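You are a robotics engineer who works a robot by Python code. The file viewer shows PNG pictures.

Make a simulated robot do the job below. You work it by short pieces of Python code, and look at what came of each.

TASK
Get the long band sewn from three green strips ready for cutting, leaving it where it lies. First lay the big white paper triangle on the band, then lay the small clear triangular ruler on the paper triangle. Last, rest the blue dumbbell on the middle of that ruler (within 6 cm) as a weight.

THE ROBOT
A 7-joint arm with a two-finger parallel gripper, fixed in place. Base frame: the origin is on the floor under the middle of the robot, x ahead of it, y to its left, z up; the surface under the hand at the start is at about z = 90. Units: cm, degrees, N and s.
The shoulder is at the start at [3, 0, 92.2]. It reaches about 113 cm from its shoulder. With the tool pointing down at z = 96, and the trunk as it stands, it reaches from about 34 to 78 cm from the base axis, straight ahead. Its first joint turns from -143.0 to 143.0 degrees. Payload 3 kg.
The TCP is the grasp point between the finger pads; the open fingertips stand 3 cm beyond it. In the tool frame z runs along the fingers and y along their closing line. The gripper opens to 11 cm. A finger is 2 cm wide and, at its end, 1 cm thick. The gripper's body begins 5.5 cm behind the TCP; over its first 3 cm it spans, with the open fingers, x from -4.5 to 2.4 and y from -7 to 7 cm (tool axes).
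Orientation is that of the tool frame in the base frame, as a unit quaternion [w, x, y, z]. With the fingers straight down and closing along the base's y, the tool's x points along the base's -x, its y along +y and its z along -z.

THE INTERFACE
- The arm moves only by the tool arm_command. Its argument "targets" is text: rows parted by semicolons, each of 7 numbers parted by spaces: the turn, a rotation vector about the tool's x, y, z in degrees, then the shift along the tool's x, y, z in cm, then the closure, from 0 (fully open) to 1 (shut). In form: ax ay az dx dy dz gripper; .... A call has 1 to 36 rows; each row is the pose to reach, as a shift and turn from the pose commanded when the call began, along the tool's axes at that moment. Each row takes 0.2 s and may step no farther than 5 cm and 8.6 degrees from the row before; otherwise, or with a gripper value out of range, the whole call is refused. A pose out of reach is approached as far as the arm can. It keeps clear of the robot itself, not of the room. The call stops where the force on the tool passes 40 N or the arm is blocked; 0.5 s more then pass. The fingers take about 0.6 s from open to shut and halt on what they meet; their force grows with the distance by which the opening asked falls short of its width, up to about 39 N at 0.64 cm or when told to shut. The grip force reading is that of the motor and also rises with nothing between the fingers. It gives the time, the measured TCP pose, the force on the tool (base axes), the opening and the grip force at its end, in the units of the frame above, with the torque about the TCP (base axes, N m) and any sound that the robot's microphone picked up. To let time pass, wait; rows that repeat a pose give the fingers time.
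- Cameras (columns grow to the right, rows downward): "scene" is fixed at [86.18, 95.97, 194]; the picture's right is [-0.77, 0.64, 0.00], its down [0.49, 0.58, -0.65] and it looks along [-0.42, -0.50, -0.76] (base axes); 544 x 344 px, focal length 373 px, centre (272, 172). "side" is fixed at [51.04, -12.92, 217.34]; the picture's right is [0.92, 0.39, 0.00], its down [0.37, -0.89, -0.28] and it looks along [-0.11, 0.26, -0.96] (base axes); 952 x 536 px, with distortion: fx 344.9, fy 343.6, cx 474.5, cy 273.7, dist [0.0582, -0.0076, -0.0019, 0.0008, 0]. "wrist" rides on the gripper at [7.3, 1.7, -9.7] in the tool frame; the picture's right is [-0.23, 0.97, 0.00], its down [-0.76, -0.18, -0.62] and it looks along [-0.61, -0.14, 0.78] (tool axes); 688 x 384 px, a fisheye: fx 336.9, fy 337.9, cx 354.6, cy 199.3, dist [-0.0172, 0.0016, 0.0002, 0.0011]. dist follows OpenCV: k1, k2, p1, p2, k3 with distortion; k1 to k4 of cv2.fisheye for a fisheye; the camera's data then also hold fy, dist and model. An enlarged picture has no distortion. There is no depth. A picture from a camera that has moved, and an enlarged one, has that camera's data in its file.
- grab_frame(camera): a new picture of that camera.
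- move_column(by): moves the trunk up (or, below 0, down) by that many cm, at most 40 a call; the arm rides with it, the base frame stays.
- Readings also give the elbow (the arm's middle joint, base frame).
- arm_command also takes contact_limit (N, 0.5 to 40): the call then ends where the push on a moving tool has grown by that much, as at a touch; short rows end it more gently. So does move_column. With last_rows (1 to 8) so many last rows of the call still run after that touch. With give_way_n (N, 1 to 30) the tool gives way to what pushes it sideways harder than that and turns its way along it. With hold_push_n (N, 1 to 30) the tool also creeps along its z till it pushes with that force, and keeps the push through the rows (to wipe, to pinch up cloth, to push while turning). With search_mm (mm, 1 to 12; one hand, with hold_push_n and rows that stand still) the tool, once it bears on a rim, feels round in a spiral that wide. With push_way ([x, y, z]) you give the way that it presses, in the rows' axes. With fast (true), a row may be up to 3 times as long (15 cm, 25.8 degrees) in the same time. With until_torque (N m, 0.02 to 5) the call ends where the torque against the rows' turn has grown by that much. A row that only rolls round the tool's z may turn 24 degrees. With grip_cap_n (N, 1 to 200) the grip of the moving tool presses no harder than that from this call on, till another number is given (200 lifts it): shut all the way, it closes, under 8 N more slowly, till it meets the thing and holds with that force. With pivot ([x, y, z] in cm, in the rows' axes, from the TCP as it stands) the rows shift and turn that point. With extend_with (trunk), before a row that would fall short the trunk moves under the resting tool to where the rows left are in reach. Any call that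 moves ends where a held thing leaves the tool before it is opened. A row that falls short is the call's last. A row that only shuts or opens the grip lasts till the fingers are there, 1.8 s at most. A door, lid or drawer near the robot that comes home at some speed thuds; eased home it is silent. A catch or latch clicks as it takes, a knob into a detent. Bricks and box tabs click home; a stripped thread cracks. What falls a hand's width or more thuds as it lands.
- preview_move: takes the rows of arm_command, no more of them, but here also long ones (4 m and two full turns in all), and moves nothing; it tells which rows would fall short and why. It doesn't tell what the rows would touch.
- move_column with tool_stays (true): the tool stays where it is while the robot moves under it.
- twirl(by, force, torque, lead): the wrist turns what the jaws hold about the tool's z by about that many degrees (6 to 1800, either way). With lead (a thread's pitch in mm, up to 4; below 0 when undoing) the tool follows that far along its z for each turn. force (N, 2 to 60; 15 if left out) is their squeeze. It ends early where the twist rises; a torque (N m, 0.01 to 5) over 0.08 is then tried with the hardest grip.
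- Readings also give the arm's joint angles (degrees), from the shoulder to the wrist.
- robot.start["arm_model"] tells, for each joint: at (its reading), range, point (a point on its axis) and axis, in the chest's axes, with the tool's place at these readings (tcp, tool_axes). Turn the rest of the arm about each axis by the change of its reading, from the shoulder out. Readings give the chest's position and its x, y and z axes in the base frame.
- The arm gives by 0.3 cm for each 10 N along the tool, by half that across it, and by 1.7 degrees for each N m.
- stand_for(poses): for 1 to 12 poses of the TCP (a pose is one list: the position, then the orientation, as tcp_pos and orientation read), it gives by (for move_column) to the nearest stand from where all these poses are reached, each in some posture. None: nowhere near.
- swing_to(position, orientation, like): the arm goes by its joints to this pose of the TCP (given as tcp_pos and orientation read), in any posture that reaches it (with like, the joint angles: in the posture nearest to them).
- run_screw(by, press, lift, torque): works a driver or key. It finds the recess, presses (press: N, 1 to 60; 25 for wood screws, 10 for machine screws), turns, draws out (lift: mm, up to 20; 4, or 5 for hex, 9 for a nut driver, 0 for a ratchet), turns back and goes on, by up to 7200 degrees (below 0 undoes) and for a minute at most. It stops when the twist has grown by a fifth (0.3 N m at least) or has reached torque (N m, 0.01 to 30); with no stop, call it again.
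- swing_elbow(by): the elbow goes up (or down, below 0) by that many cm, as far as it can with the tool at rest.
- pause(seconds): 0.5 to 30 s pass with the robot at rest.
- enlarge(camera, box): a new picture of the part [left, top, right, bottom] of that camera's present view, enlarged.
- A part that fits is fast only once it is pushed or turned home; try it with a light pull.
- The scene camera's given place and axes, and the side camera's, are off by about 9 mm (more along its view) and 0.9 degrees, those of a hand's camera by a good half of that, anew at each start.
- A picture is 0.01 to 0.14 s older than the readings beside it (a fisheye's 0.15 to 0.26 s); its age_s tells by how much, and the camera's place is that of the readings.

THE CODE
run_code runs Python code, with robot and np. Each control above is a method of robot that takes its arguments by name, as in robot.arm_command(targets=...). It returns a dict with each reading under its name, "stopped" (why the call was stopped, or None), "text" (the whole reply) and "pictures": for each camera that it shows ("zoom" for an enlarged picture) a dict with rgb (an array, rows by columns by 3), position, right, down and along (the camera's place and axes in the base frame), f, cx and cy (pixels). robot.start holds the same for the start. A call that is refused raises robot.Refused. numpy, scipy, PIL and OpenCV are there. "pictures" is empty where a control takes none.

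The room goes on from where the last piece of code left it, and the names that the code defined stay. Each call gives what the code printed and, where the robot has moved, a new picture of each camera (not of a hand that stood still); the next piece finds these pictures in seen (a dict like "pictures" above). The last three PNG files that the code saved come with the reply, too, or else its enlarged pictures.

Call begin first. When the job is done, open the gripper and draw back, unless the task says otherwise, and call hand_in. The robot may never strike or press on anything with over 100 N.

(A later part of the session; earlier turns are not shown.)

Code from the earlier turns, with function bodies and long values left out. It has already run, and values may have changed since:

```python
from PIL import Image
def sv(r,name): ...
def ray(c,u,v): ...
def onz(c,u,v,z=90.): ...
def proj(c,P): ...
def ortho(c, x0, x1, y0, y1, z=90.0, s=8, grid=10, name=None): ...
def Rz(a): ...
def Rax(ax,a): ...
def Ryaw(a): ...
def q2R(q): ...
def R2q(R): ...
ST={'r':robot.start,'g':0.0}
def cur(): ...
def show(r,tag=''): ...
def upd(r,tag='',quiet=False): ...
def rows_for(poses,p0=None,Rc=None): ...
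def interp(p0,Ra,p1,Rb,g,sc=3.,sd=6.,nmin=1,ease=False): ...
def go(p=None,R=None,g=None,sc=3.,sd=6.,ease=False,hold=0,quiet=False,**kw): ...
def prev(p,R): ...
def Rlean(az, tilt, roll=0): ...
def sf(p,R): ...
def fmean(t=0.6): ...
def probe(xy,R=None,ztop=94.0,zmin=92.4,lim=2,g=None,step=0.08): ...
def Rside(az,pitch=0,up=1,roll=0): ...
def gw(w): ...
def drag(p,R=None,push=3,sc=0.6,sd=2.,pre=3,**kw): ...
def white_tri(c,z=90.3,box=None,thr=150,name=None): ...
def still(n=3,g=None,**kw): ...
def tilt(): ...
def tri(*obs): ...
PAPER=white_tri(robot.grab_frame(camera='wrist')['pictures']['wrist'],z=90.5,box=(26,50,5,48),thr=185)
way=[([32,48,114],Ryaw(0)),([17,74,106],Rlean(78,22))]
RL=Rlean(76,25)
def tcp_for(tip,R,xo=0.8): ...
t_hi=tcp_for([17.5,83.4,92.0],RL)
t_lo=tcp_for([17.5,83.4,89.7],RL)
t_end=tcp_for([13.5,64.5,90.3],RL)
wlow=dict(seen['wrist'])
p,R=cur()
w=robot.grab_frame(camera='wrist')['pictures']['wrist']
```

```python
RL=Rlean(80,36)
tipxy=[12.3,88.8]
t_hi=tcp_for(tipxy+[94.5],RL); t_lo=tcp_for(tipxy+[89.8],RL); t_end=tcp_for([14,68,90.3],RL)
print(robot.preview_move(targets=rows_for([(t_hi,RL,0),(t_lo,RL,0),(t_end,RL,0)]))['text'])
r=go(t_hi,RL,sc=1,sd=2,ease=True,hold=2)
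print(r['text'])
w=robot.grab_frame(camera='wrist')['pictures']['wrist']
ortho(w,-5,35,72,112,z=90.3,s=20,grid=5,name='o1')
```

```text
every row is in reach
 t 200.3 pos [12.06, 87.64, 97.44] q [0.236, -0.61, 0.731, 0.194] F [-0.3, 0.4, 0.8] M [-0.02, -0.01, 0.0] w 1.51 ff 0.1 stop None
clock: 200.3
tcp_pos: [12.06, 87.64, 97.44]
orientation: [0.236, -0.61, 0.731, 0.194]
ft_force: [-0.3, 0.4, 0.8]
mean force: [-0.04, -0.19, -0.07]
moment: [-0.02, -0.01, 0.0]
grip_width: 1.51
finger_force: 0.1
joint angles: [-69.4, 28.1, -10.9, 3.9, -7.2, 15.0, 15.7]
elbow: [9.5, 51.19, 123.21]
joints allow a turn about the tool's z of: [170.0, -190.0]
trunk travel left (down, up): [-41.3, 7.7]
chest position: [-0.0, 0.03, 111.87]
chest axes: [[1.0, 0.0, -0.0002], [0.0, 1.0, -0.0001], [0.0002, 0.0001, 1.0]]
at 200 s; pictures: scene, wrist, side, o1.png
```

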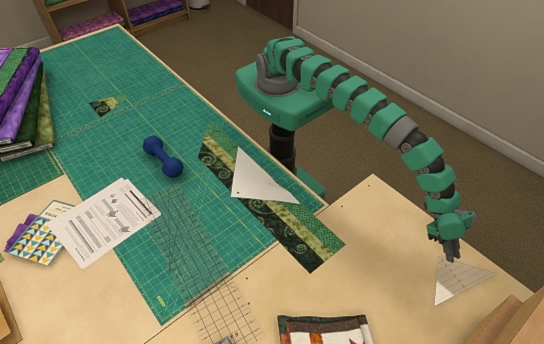

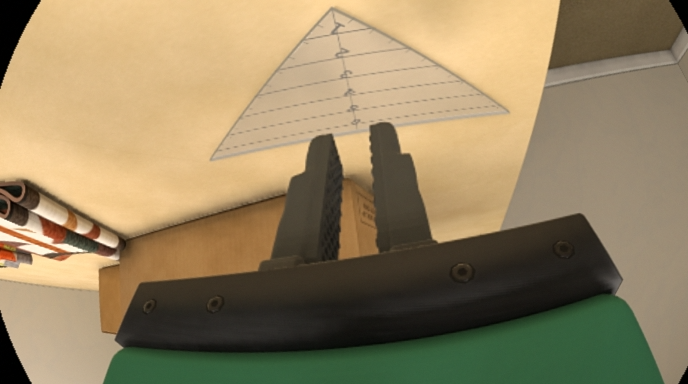

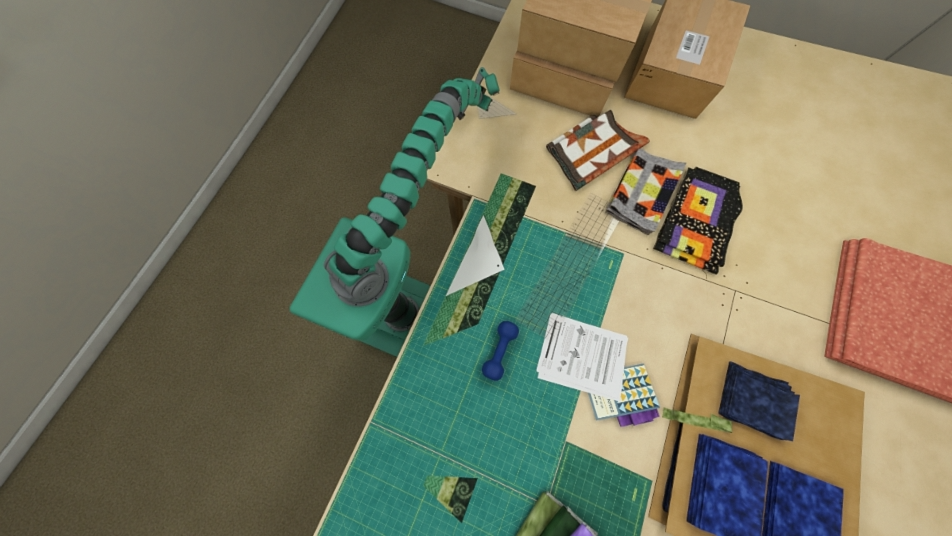

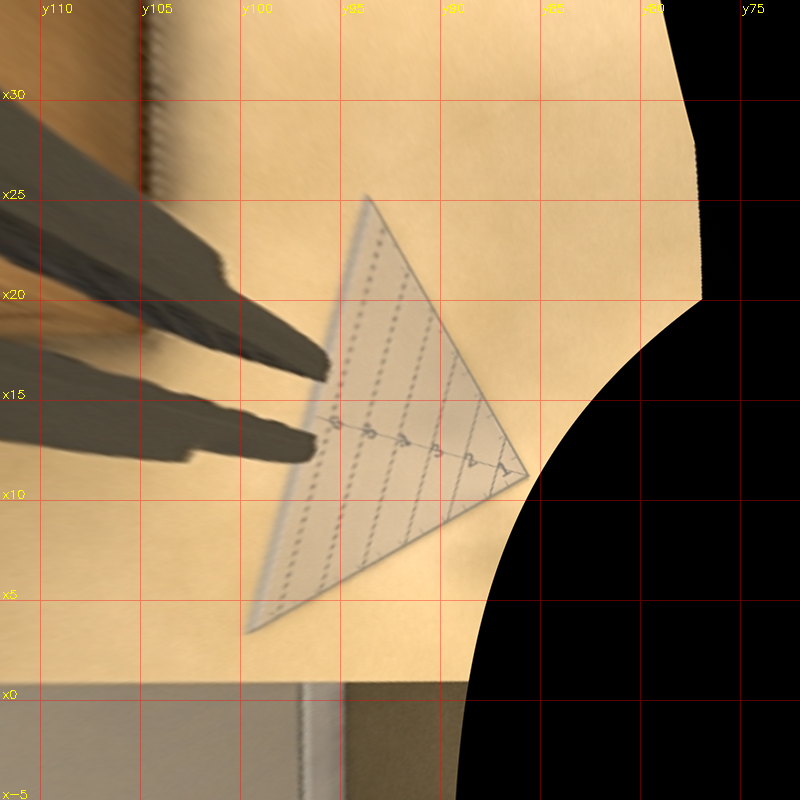

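```python
tipxy=[12.2,89.2]
go(tcp_for(tipxy+[91.6],RL),RL,sc=0.3,hold=1)
w=robot.grab_frame(camera='wrist')['pictures']['wrist']; Image.fromarray(w['rgb']).save('w1.png')
r=go(tcp_for(tipxy+[89.8],RL),RL,sc=0.08,contact_limit=2)
print(fmean()); p,R=cur(); print('tip',p+3*R[:,2]+0.8*R[:,0])
z1=sv(robot.enlarge(camera='scene',box=[400,215,530,315]),'z1')
```

```text
t 202.6 pos [12.07, 88.24, 94.51] q [0.237, -0.611, 0.728, 0.201] F [0.0, 0.1, -0.1] M [0.0, 0.02, 0.0] w 1.51 ff 0.1 stop None
 t 206.8 pos [11.95, 88.02, 93.34] q [0.238, -0.611, 0.728, 0.202] F [-1.5, -0.5, 1.6] M [-0.01, 0.01, -0.03] w 1.51 ff 0.1 stop stopped in row 18: the force on the tool changed by as much as was asked; the commanded pose now lies on the row's line, as far along as the tool got
STOPPED clock: 206.8
tcp_pos: [11.95, 88.02, 93.34]
orientation: [0.238, -0.611, 0.728, 0.202]
ft_force: [-1.5, -0.5, 1.6]
moment: [-0.01, 0.01, -0.03]
grip_width: 1.51
finger_force: 0.1
joint angles: [-69.6, 29.6, -10.8, 3.6, -9.1, 13.8, 16.1]
elbow: [9.8, 51.49, 120.17]
joints allow a turn about the tool's z of: [170.0, -190.0]
trunk travel left (down, up): [-41.3, 7.7]
chest position: [-0.0, 0.02, 111.87]
chest axes: [[1.0, 0.0, -0.0001], [0.0, 1.0, 0.0], [0.0001, 0.0, 1.0]]
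stopped in row 18: the force on the tool changed by as much as was asked; the commanded pose now lies on the row's line, as far along as the tool got
[-0.9 -0.1  2. ]
tip [12.13625335 89.13923002 90.44990764]
at 207 s; pictures: scene, wrist, side, w1.png, z1.png
```

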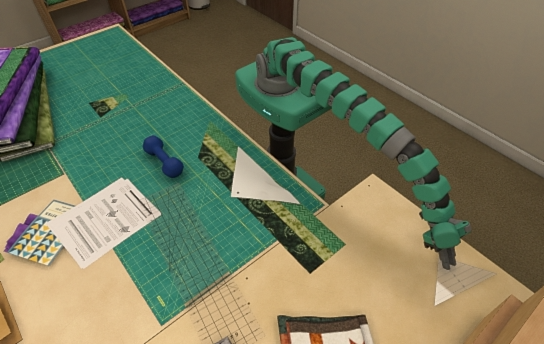

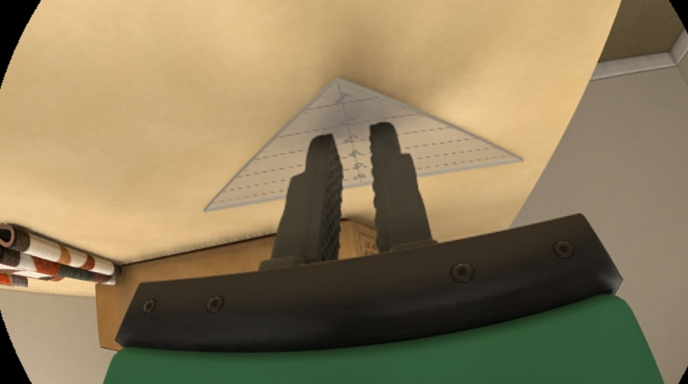

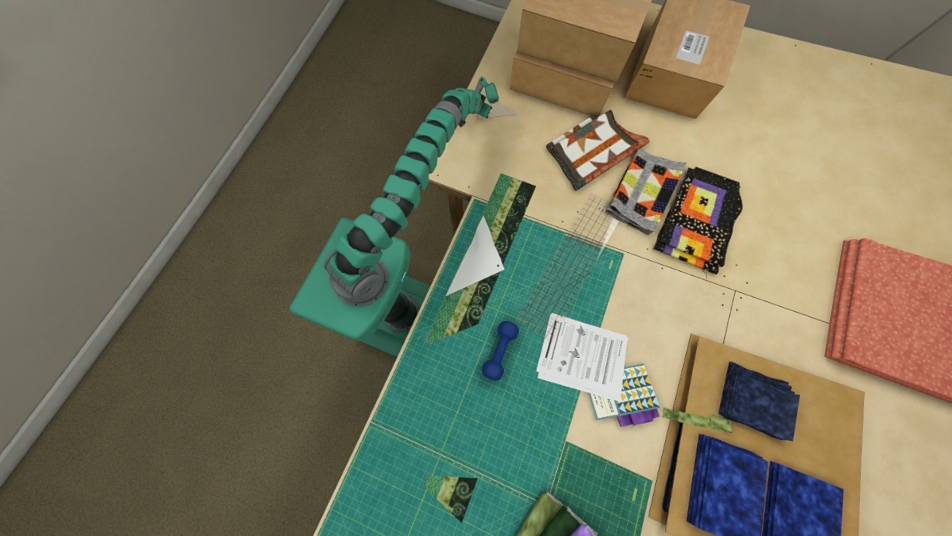

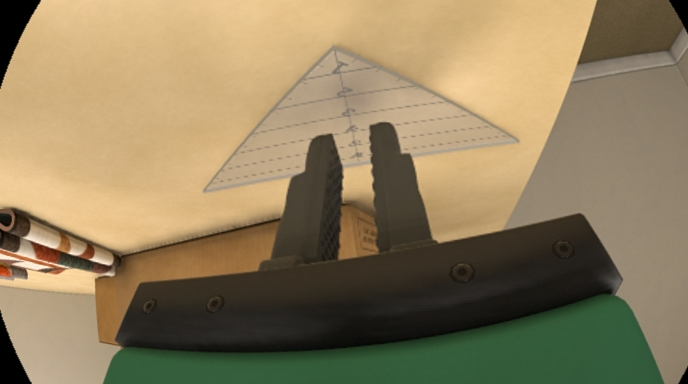

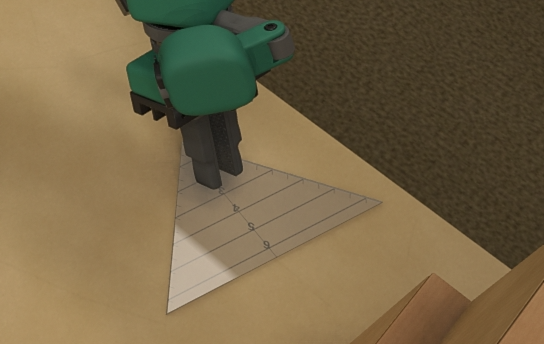

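```python
def dragL(dxy,R,push=3,sc=0.5):
    p,Rc=cur()
    return drag(p[:2]+np.array(dxy),R,push=push,sc=sc,push_way=[float(v) for v in Rc.T@np.array([0,0,-1.])])
r=dragL([0.6,-6],RL)
w=robot.grab_frame(camera='wrist')['pictures']['wrist']
print([onz(w,*p,90.4).round(1) for p in [(338,78)]])
```

```text
t 210.9 pos [12.54, 81.84, 93.36] q [0.237, -0.611, 0.729, 0.197] F [0.0, -0.5, 2.9] M [0.02, -0.02, -0.02] w 1.51 ff 0.1 stop None
[array([11.5, 79.1, 90.4])]
at 211 s; pictures: scene, wrist, side
```

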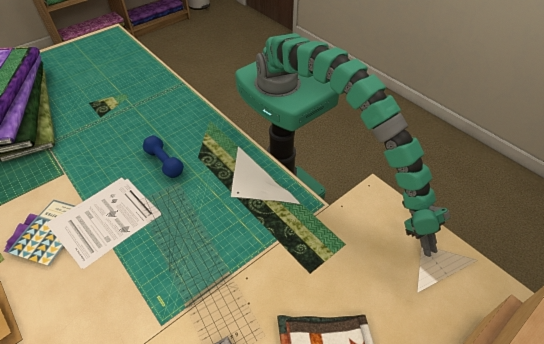

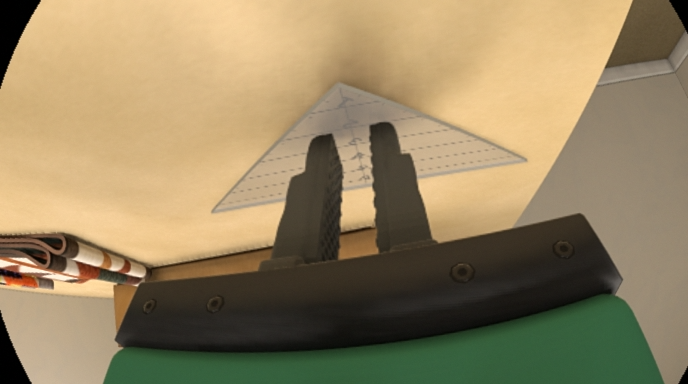

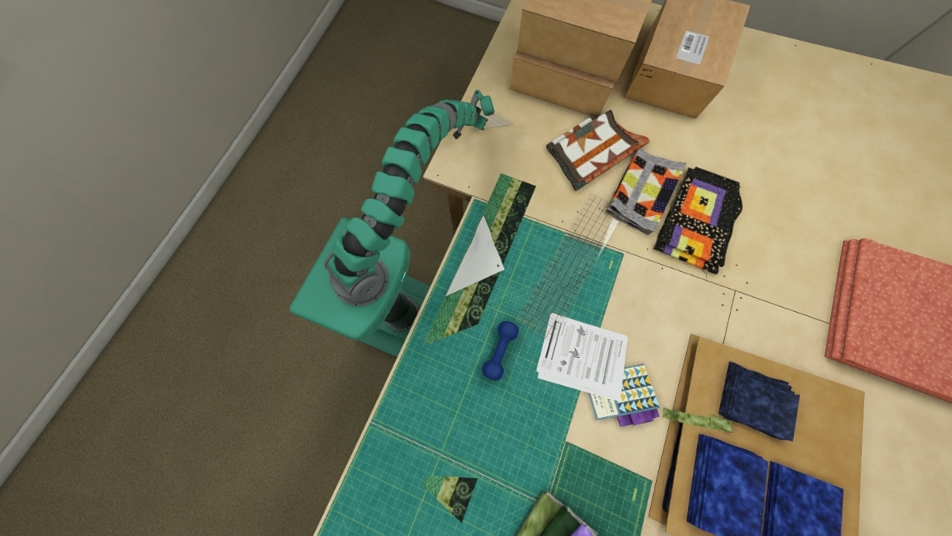

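```python
r=dragL([0.4,-9],RL,sc=0.6)
r=dragL([0.2,-9],RL,sc=0.6)
p,R=cur()
go(p+[0,0,3],RL,sc=0.5)
go([13,62,106],Rlean(78,5),g=0,ease=True,hold=3,grip_cap_n=200)
w=robot.grab_frame(camera='wrist')['pictures']['wrist']
ortho(w,-5,35,48,88,z=90.4,s=20,grid=5,name='o1')
```

```text
t 215.2 pos [12.96, 72.9, 93.26] q [0.237, -0.613, 0.727, 0.199] F [0.0, 0.3, 5.4] M [0.08, 0.0, 0.03] w 1.51 ff 0.1 stop None
 t 219.4 pos [13.17, 64.0, 93.28] q [0.237, -0.613, 0.727, 0.199] F [-1.5, 0.2, 4.2] M [0.06, 0.03, -0.01] w 1.52 ff 0.0 stop None
 t 220.9 pos [13.13, 64.1, 96.23] q [0.237, -0.609, 0.731, 0.198] F [0.1, -0.7, -0.4] M [0.02, -0.03, 0.02] w 1.51 ff 0.0 stop None
 t 223.8 pos [13.04, 62.07, 105.9] q [0.036, -0.627, 0.778, 0.028] F [0.4, 0.8, -0.8] M [0.0, -0.02, 0.01] w 11.0 ff 0.0 stop None
at 224 s; pictures: scene, wrist, side, o1.png
```

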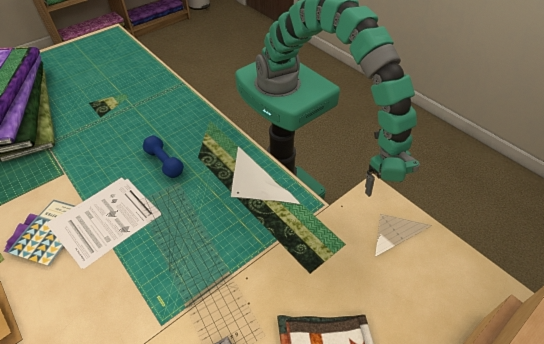

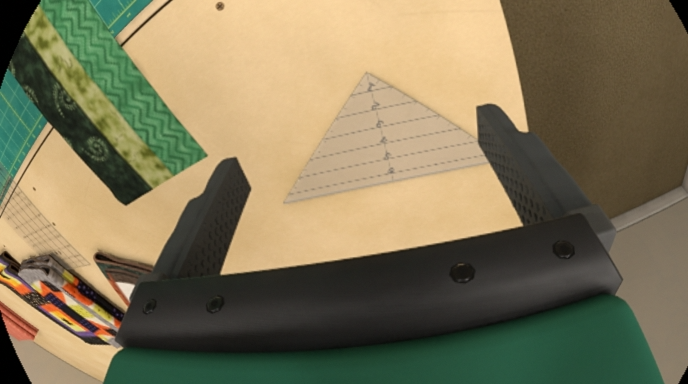

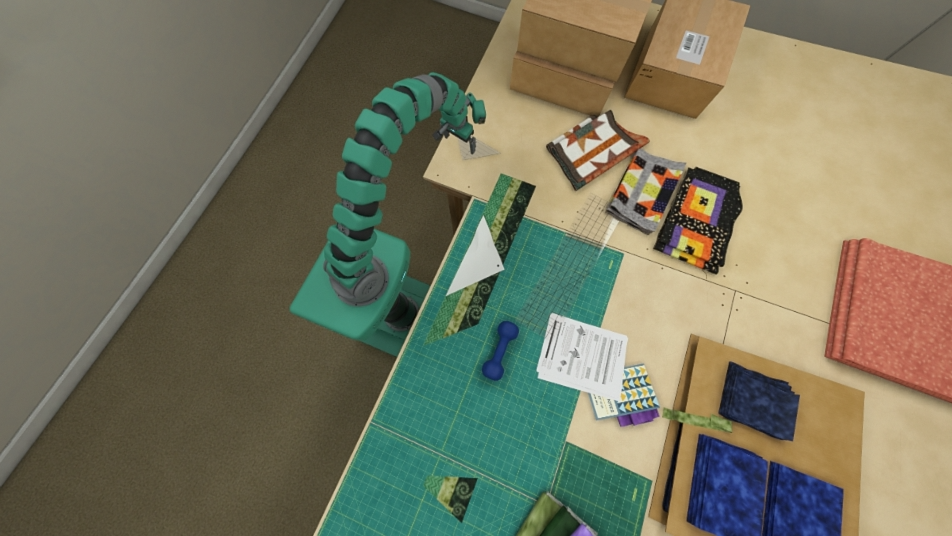

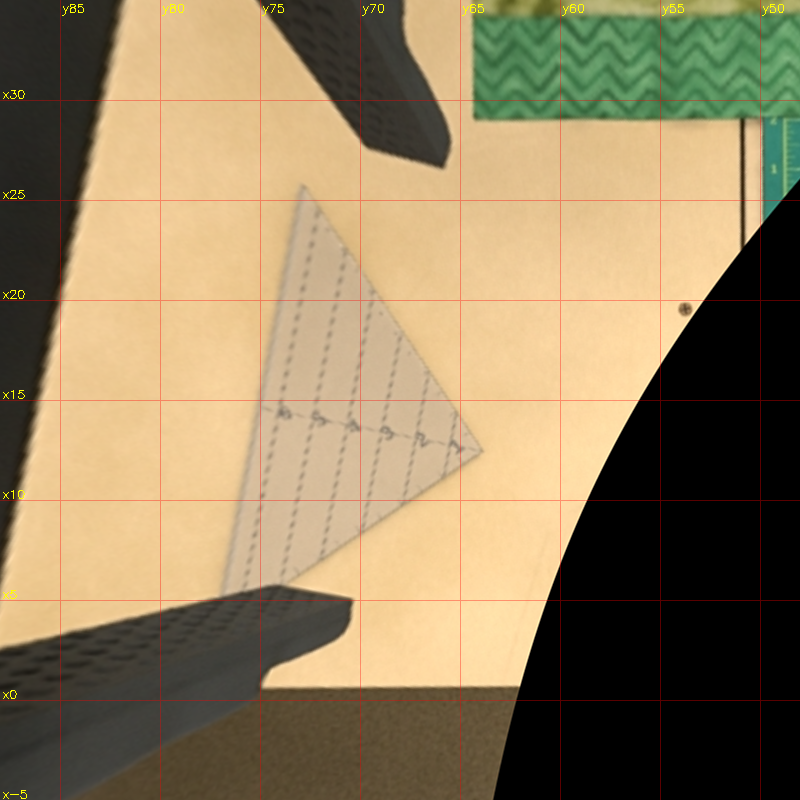

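```python
go([15,71,103],Ryaw(11.6),ease=True,hold=2)
w=robot.grab_frame(camera='wrist')['pictures']['wrist']
ortho(w,0,30,58,84,z=90.4,s=30,grid=5,name='o1')
zz=sv(robot.enlarge(camera='wrist',box=[220,10,500,280]),'zz')
```

```text
t 228.3 pos [14.87, 70.82, 102.98] q [-0.003, -0.104, 0.995, -0.003] F [-1.1, -0.3, -0.4] M [-0.01, 0.04, -0.02] w 11.0 ff 0.0 stop None
at 228 s; pictures: scene, wrist, side, o1.png, zz.png
```

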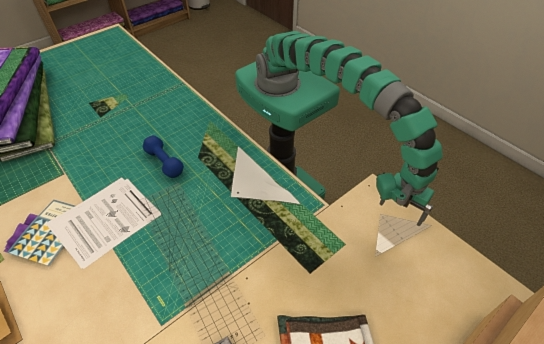

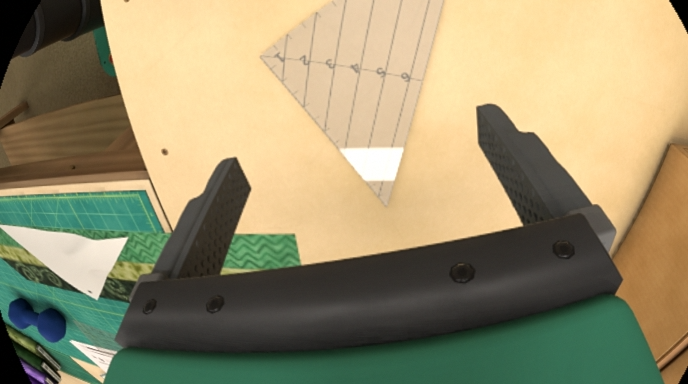

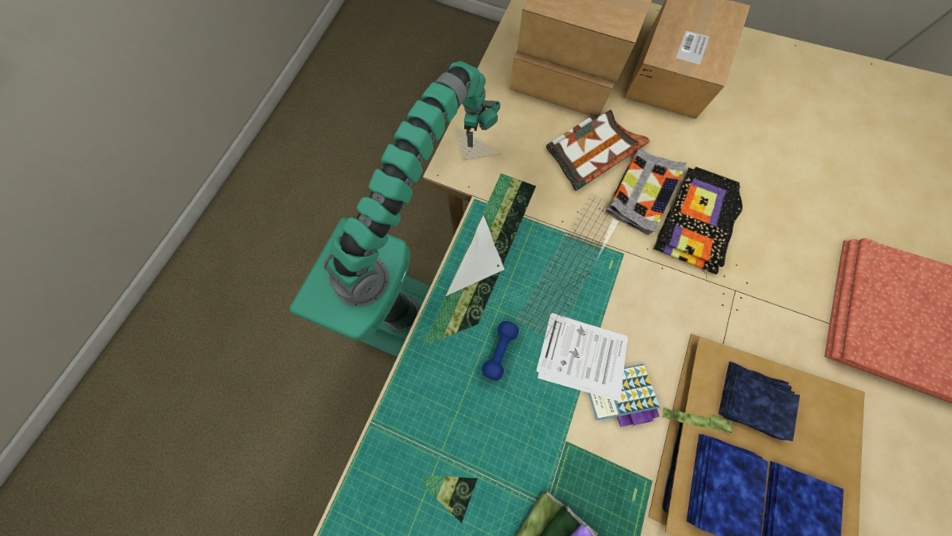

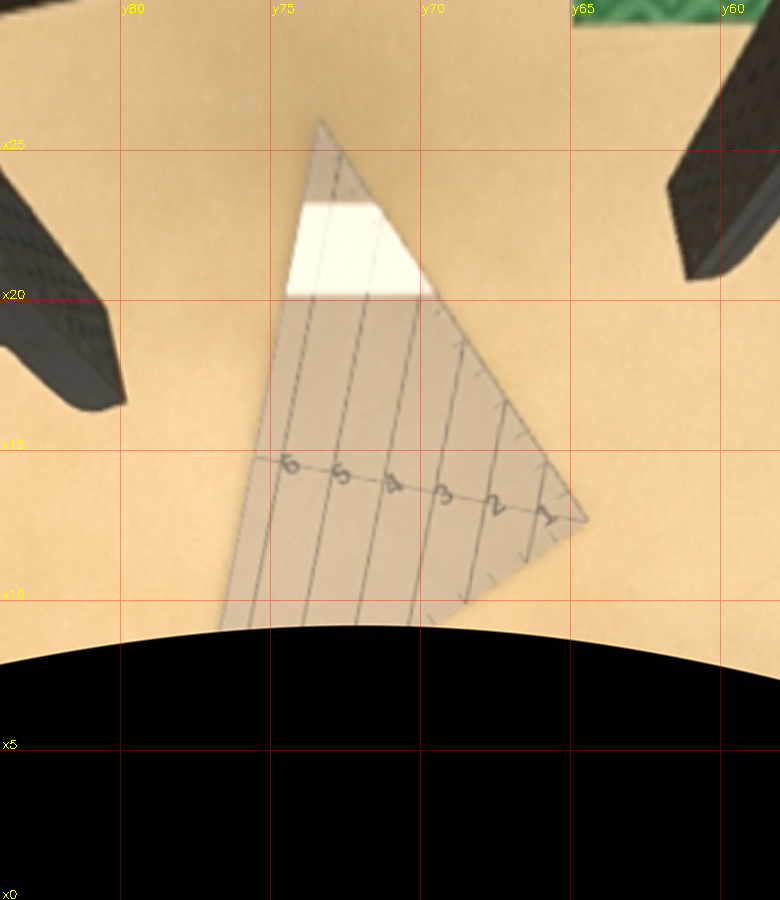

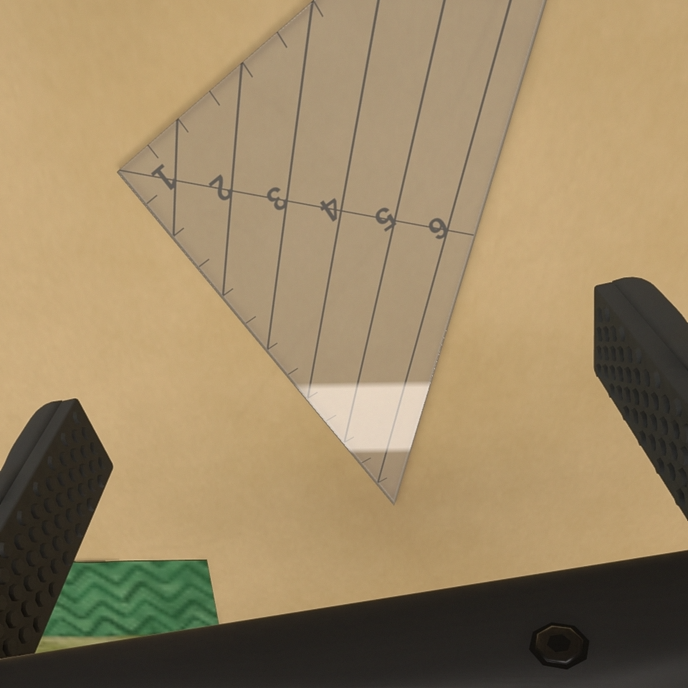

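```python
p,R=cur()
def to_tool_plane(c,u,v,zt):
    p,R=cur(); o=R.T@(np.array(c['position'])-p); d=R.T@ray(c,u,v)
    return o+d*(zt-o[2])/d[2]
for px in [(77,399),(113,467),(595,286),(594,372)]: print(px,to_tool_plane(zz,*px,3).round(2))
ZR=90.35
ap=onz(zz,118,171,ZR)[:2]; Q=onz(zz,394,504,ZR)[:2]; mid=onz(zz,475,235,ZR)[:2]; P=2*mid-Q
print(ap,Q,mid,P,'leg',np.linalg.norm(ap-Q),np.linalg.norm(ap-P),'hyp',np.linalg.norm(P-Q))
un=lambda v:v/np.linalg.norm(v)
bis=un(un(ap-Q)+un(P-Q)); G=(ap+P+Q)/3
print('bis az',np.degrees(np.arctan2(-bis[1],-bis[0])),'centroid',G,'along',(G-Q)@bis)
```

```text
(77, 399) [ 0.94 -5.27  3.  ]
(113, 467) [-0.95 -5.29  3.  ]
(595, 286) [1.   5.66 3.  ]
(594, 372) [-0.93  5.66  3.  ]
[12.69311126 64.43390923] [26.14335535 73.43299677] [14.84158755 75.61284617] [ 3.53981975 77.79269557] leg 16.18309744250856 16.193823455803756 hyp 23.020138914652843
bis az 11.434061994254643 centroid [14.12542879 71.88653386] along 12.085983649278562
at 228 s; pictures: none, as the robot has not moved
```

```python
YR=11.4
tc=Q+11.1*bis-0.25*Ryaw(YR)[:2,1]
go([tc[0],tc[1],94.2],Ryaw(YR),sc=1,ease=True,hold=2)
zz=sv(robot.enlarge(camera='wrist',box=[200,20,540,280]),'zz')
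```

```text
t 232.0 pos [15.43, 71.06, 94.36] q [0.0, -0.1, 0.995, 0.0] F [1.3, 0.3, 0.0] M [0.0, 0.0, 0.02] w 11.0 ff 0.0 stop None
at 232 s; pictures: scene, wrist, side, zz.png
```

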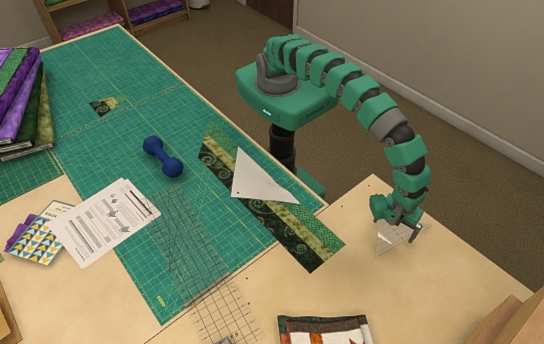

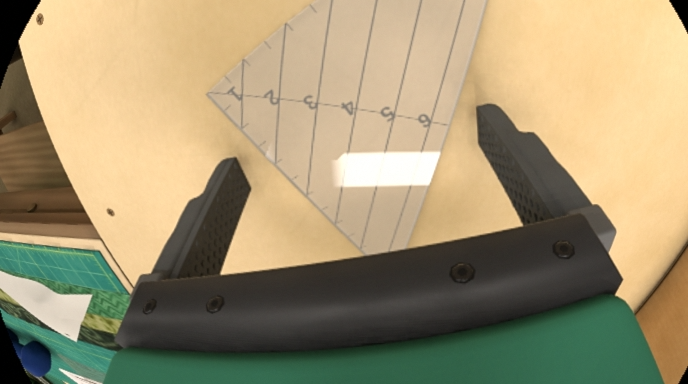

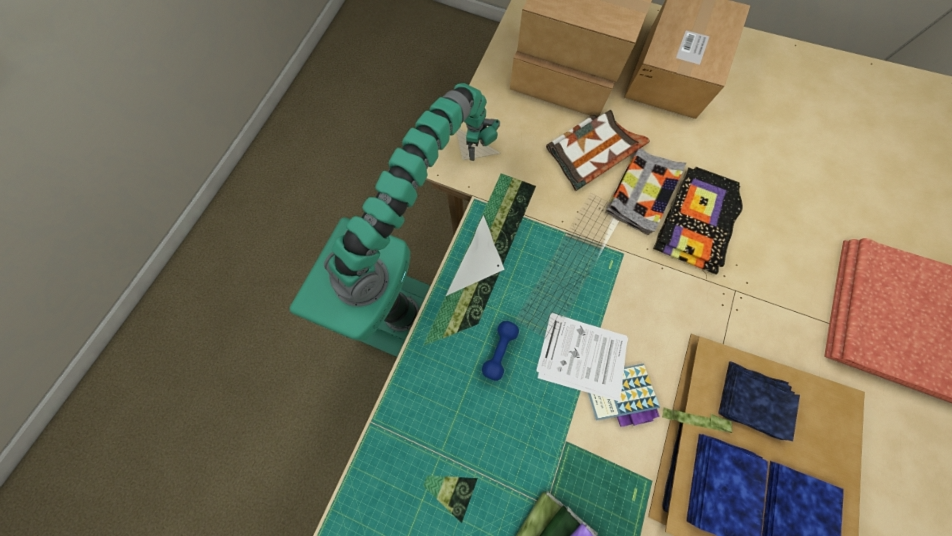

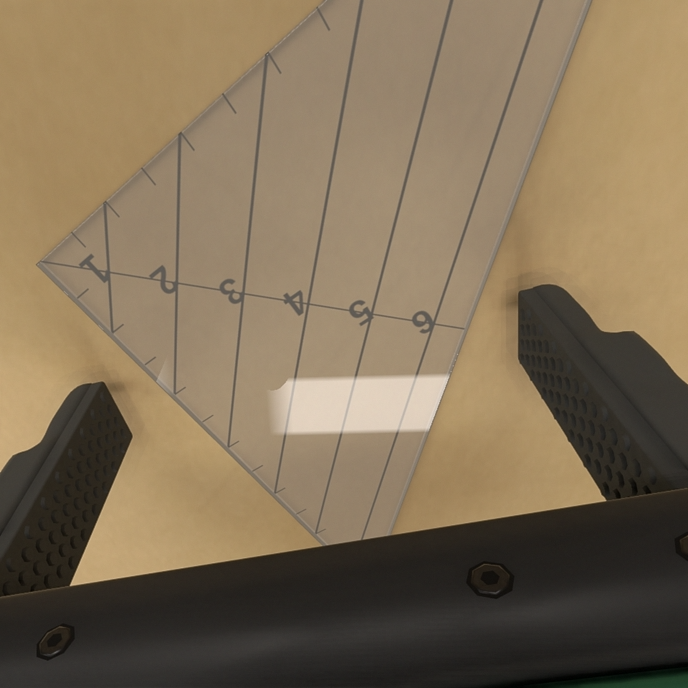

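```python
p,R=cur()
zt=p[2]-ZR
a1=to_tool_plane(zz,38,263,zt); a2=to_tool_plane(zz,326,545,zt); h1=to_tool_plane(zz,466,328,zt); h2=to_tool_plane(zz,393,534,zt);h3=to_tool_plane(zz,591,0,zt)
yl=np.interp(0.97,[a2[0],a1[0]],[a2[1],a1[1]])-0.2; yr=np.interp(0.97,[h2[0],h3[0]],[h2[1],h3[1]])-0.2
Gt=(a1+2*h1)/3
print(a1,a2,h1,h2,h3,'edges at x=.97',yl,yr,'centroid tool',Gt)
```

```text
[ 4.14006707 -5.83869113  4.01      ] [-7.70052653 -0.9303198   4.01      ] [-0.06282794  4.51039718  4.01      ] [-7.67216476  1.55579507  4.01      ] [6.32608683 7.17022785 4.01      ] edges at x=.97 -4.724579114279749 4.822003177951677 centroid tool [1.33813707 1.06070107 4.01      ]
at 232 s; pictures: none, as the robot has not moved
```

```python
p,R=cur()
t=p+0.5*R[:,0]+0.05*R[:,1]
go([t[0],t[1],93.8],Ryaw(YR),sc=0.2,hold=2)
r=go([t[0],t[1],92.6],Ryaw(YR),sc=0.06,contact_limit=1.8,quiet=True)
print(fmean(),ST['r']['moment'],tilt())
zz=sv(robot.enlarge(camera='wrist',box=[200,20,540,280]),'zz')
```

```text
t 233.3 pos [14.86, 70.97, 93.79] q [0.0, -0.1, 0.995, 0.0] F [-0.1, -0.3, 0.1] M [0.0, -0.04, 0.04] w 11.0 ff 0.0 stop None
STOPPED clock: 236.7
tcp_pos: [14.96, 71.06, 92.96]
orientation: [0.0, -0.1, 0.995, 0.0]
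ft_force: [0.7, 0.5, 1.3]
moment: [0.02, -0.01, -0.03]
grip_width: 11.0
finger_force: 0.1
joint angles: [-68.7, 25.3, -8.3, 7.4, 4.1, 24.6, 72.3]
elbow: [12.74, 49.68, 128.09]
joints allow a turn about the tool's z of: [110.0, -250.0]
trunk travel left (down, up): [-41.3, 7.7]
chest position: [0.01, 0.03, 111.87]
chest axes: [[1.0, 0.0, -0.0002], [0.0, 1.0, -0.0001], [0.0002, 0.0001, 1.0]]
stopped in row 14: the force on the tool changed by as much as was asked; the commanded pose now lies on the row's line, as far along as the tool got
[0.1 0.6 0.8] [-0.07, 0.02, 0.02] tool y z-comp deg 0.00, tool x z-comp deg -0.00
at 237 s; pictures: scene, wrist, side, zz.png
```

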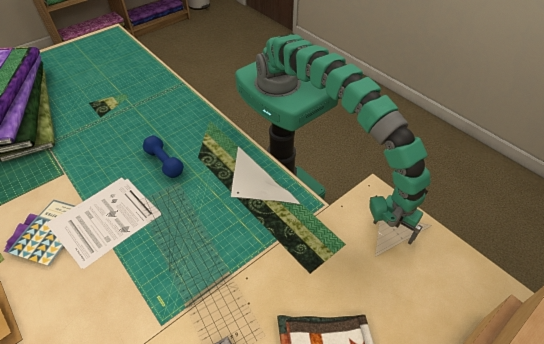

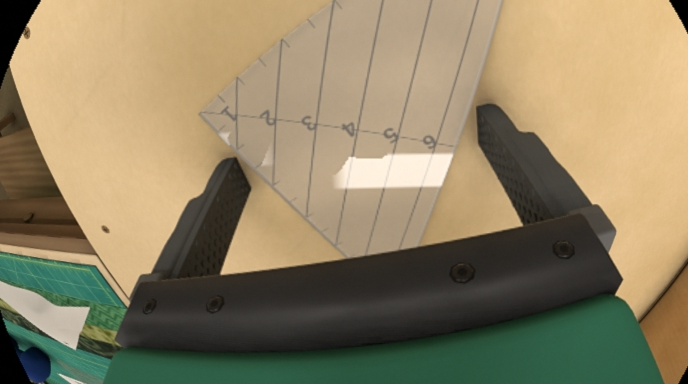

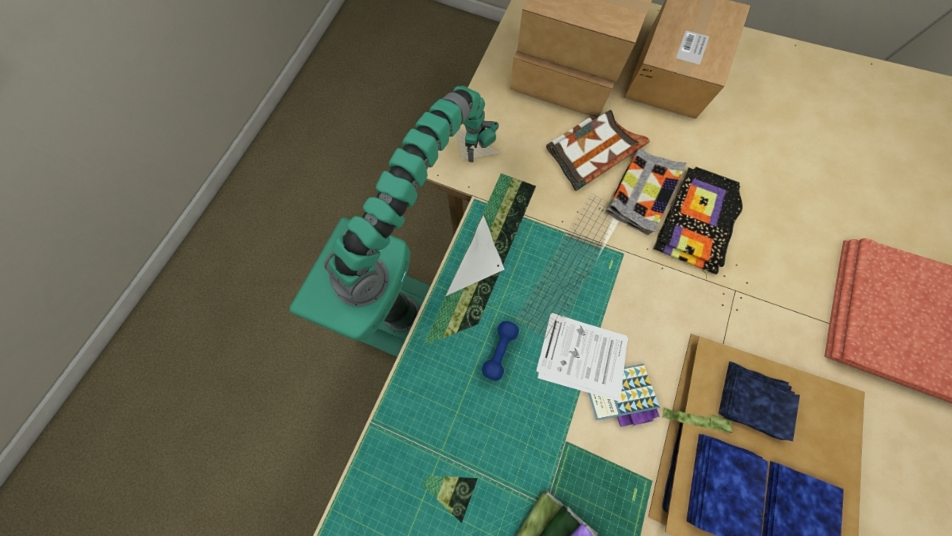

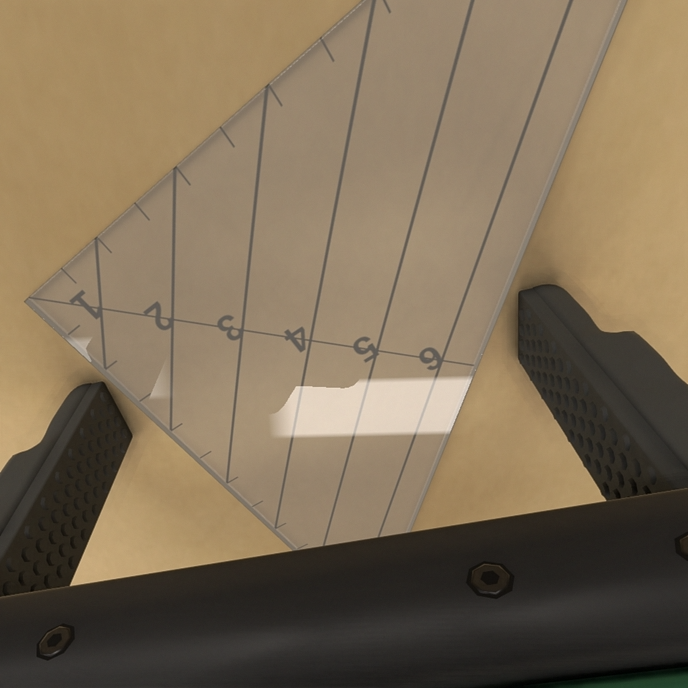

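```python
still(3,g=gw(10.3),grip_cap_n=12)
still(5,g=gw(9.2))
still(3)
zz=sv(robot.enlarge(camera='wrist',box=[200,20,540,280]),'zz')
```

```text
t 238.2 pos [14.96, 71.05, 92.96] q [-0.001, -0.097, 0.995, 0.0] F [0.0, 0.3, 1.0] M [0.05, 0.06, -0.02] w 10.32 ff 6.3 stop None
 t 239.7 pos [14.93, 71.07, 92.96] q [-0.002, -0.098, 0.995, 0.0] F [0.3, 0.6, 1.4] M [0.01, 0.05, -0.01] w 9.54 ff 5.5 stop None
 t 240.5 pos [14.95, 71.07, 92.96] q [-0.002, -0.098, 0.995, 0.0] F [-0.1, 0.4, 1.3] M [0.03, 0.0, 0.03] w 9.27 ff 6.1 stop None
at 241 s; pictures: scene, wrist, side, zz.png
```

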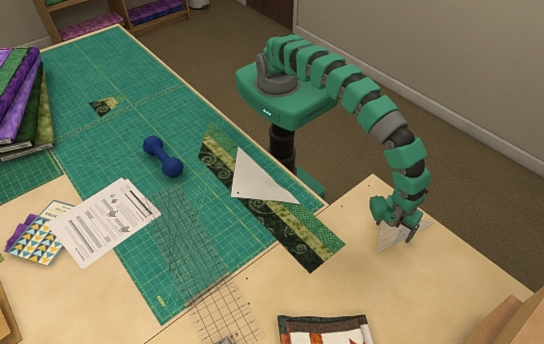

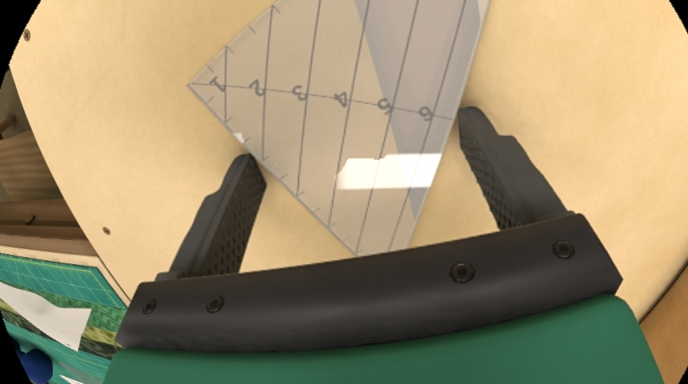

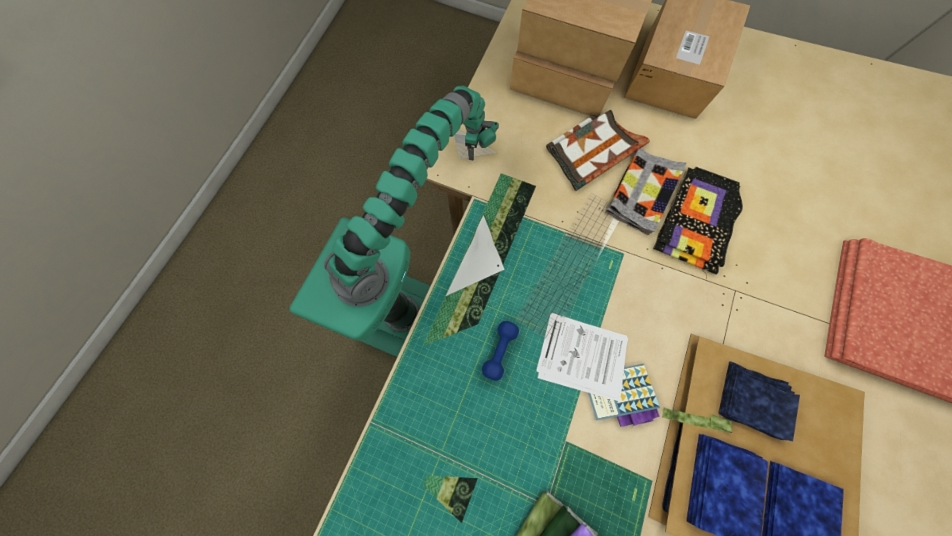

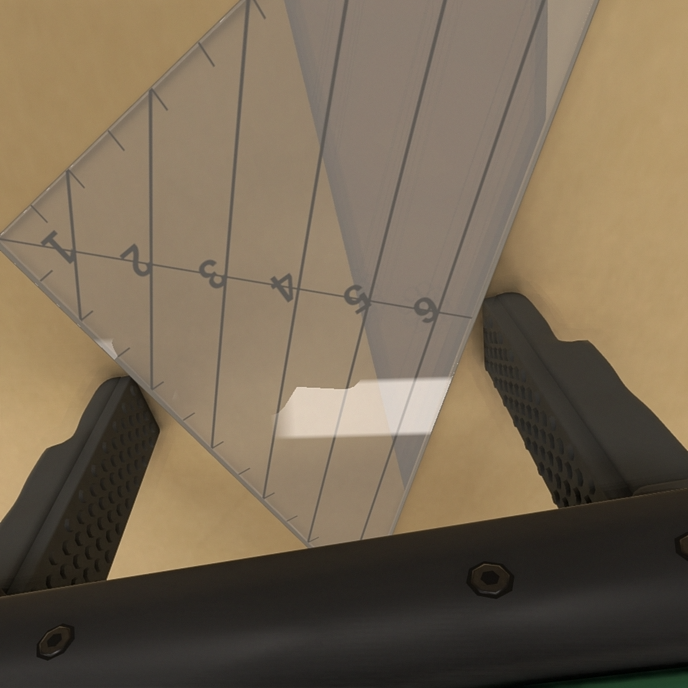

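```python
for i in range(3): upd(robot.pause(seconds=1))
zz2=sv(robot.enlarge(camera='wrist',box=[200,20,540,280]),'zz')
z1=sv(robot.enlarge(camera='scene',box=[360,185,450,265]),'z1')
```

```text
t 241.5 pos [14.95, 71.07, 92.96] q [-0.002, -0.098, 0.995, 0.0] F [-1.1, 1.1, 2.2] M [0.01, 0.03, 0.04] w 9.27 ff 5.2 stop None
 t 242.5 pos [14.95, 71.07, 92.96] q [-0.002, -0.098, 0.995, 0.0] F [-1.0, 0.4, 2.3] M [0.0, 0.02, 0.0] w 9.27 ff 6.2 stop None
 t 243.5 pos [14.95, 71.07, 92.96] q [-0.002, -0.098, 0.995, 0.0] F [-0.1, 0.8, 1.4] M [0.02, -0.01, 0.05] w 9.27 ff 6.0 stop None
at 244 s; pictures: scene, wrist, side, zz.png, z1.png
```

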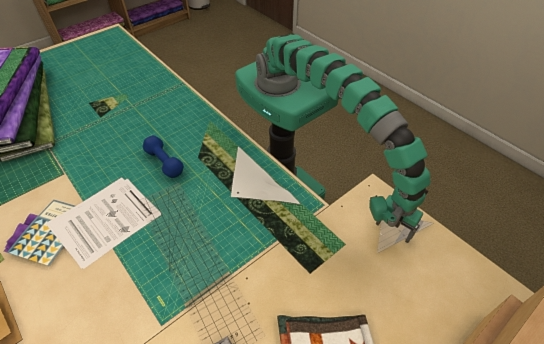

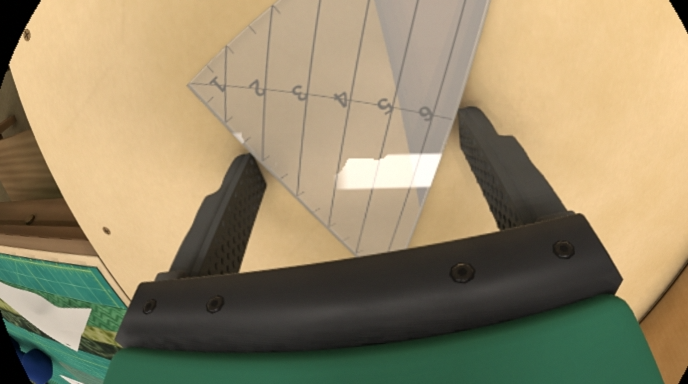

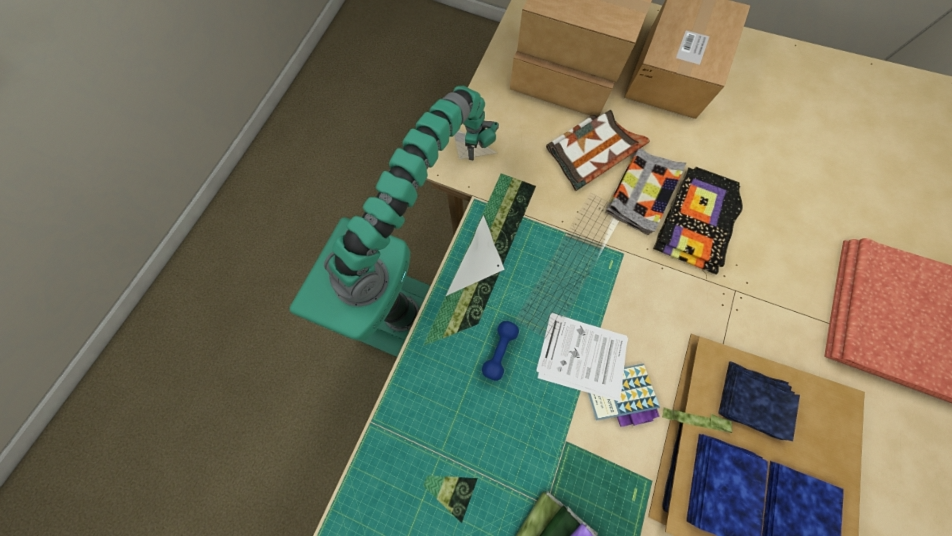

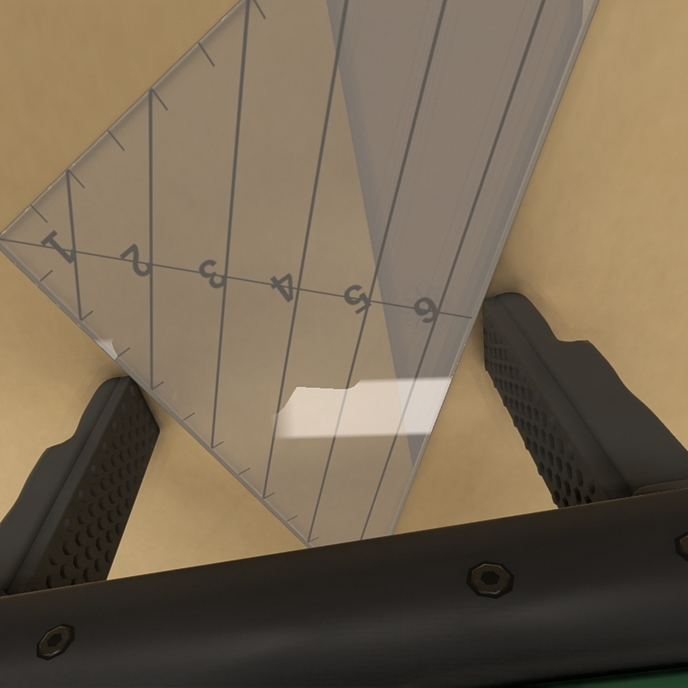

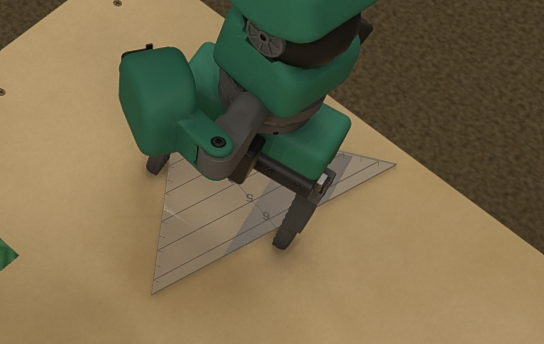

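```python
p,R=cur()
go(p+[0,0,1.5],Ryaw(YR),sc=0.15,hold=2)
zz2=sv(robot.enlarge(camera='wrist',box=[200,20,540,280]),'zz')
z1=sv(robot.enlarge(camera='scene',box=[360,185,450,265]),'z1')
```

```text
t 246.0 pos [14.93, 71.08, 94.48] q [0.005, -0.099, 0.995, -0.002] F [1.2, -0.5, 0.0] M [0.02, 0.02, 0.04] w 9.23 ff 4.4 stop None
at 246 s; pictures: scene, wrist, side, zz.png, z1.png
```

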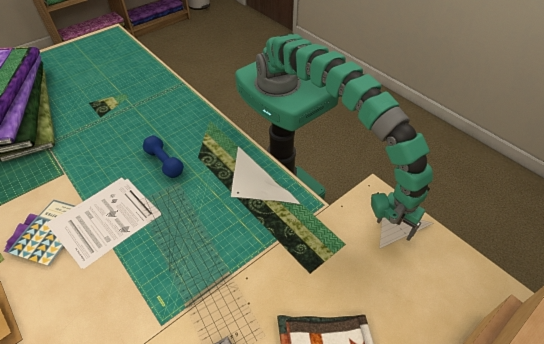

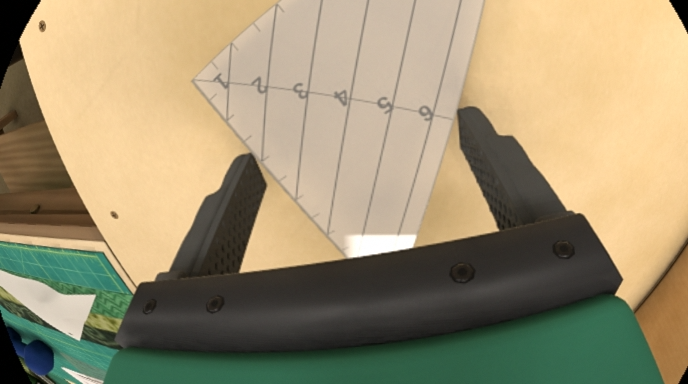

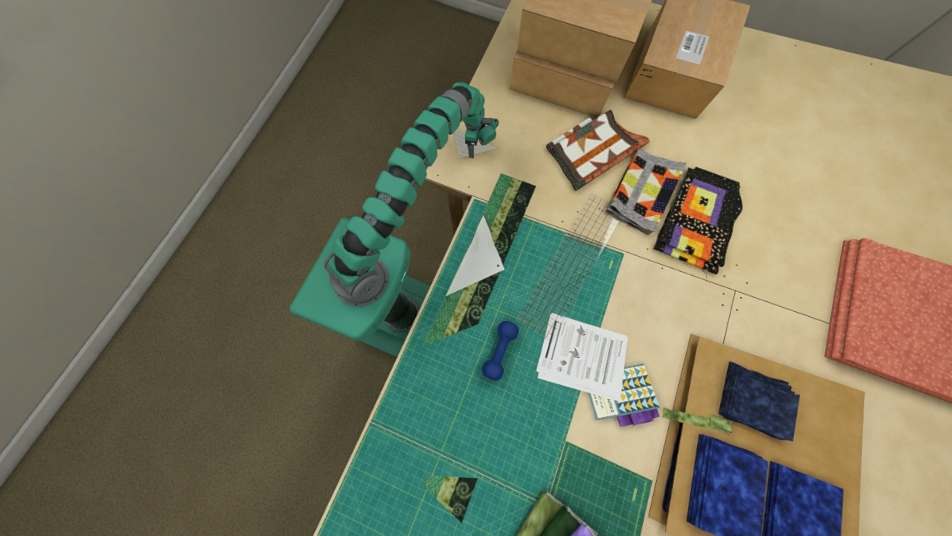

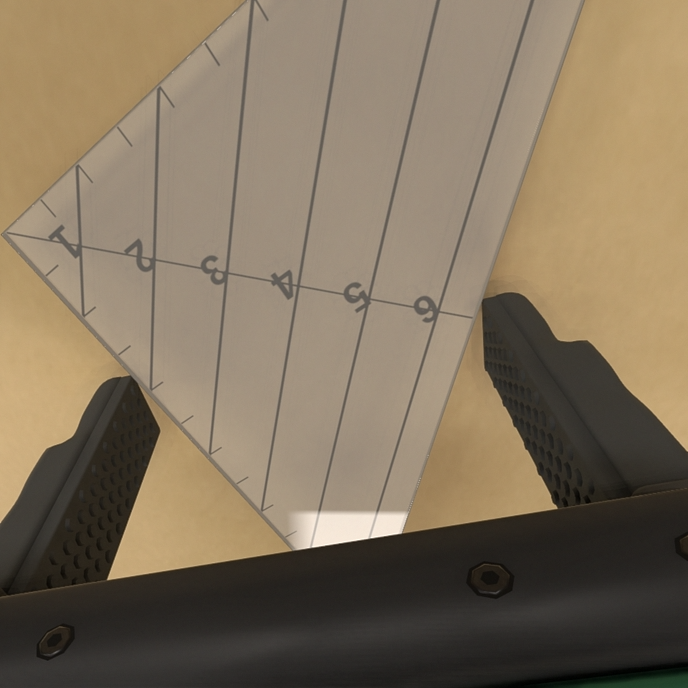

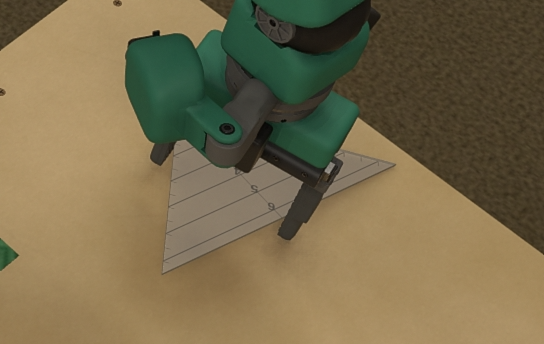

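```python
p,R=cur()
go([p[0],p[1],93.05],Ryaw(YR),sc=0.15,hold=1)
still(4,g=gw(10.2)); still(4,g=0)
p,R=cur()
t=p+1.05*R[:,0]
go([t[0],t[1],93.25],Ryaw(YR),sc=0.2,hold=2)
zz=sv(robot.enlarge(camera='wrist',box=[190,20,530,280]),'zz')
```

```text
t 248.2 pos [15.01, 70.98, 93.23] q [0.001, -0.1, 0.995, 0.001] F [-0.3, 0.0, 0.0] M [0.0, 0.01, -0.04] w 9.23 ff 0.6 stop stopped in row 9: the held thing left the tool; the commanded pose is now the measured one
STOPPED clock: 248.2
tcp_pos: [15.01, 70.98, 93.23]
orientation: [0.001, -0.1, 0.995, 0.001]
ft_force: [-0.3, 0.0, 0.0]
moment: [0.0, 0.01, -0.04]
grip_width: 9.23
finger_force: 0.6
joint angles: [-68.5, 25.2, -8.5, 7.5, 4.3, 24.6, 72.4]
elbow: [12.54, 49.46, 127.79]
joints allow a turn about the tool's z of: [110.0, -250.0]
trunk travel left (down, up): [-41.3, 7.7]
chest position: [0.01, 0.03, 111.87]
chest axes: [[1.0, 0.0, -0.0002], [0.0, 1.0, -0.0001], [0.0002, 0.0001, 1.0]]
stopped in row 9: the held thing left the tool; the commanded pose is now the measured one
 t 249.3 pos [14.96, 70.89, 93.32] q [0.001, -0.1, 0.995, 0.001] F [-0.1, -0.6, -0.2] M [-0.01, 0.02, 0.01] w 10.22 ff 0.0 stop None
 t 250.5 pos [14.98, 70.92, 93.28] q [0.0, -0.1, 0.995, 0.0] F [-0.8, 0.5, 0.5] M [-0.01, -0.02, 0.03] w 10.98 ff 0.1 stop None
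 t 252.2 pos [13.9, 70.65, 93.19] q [0.0, -0.1, 0.995, 0.0] F [-0.1, -0.1, 0.4] M [0.03, -0.01, 0.04] w 10.98 ff 0.1 stop None
at 252 s; pictures: scene, wrist, side, zz.png
```

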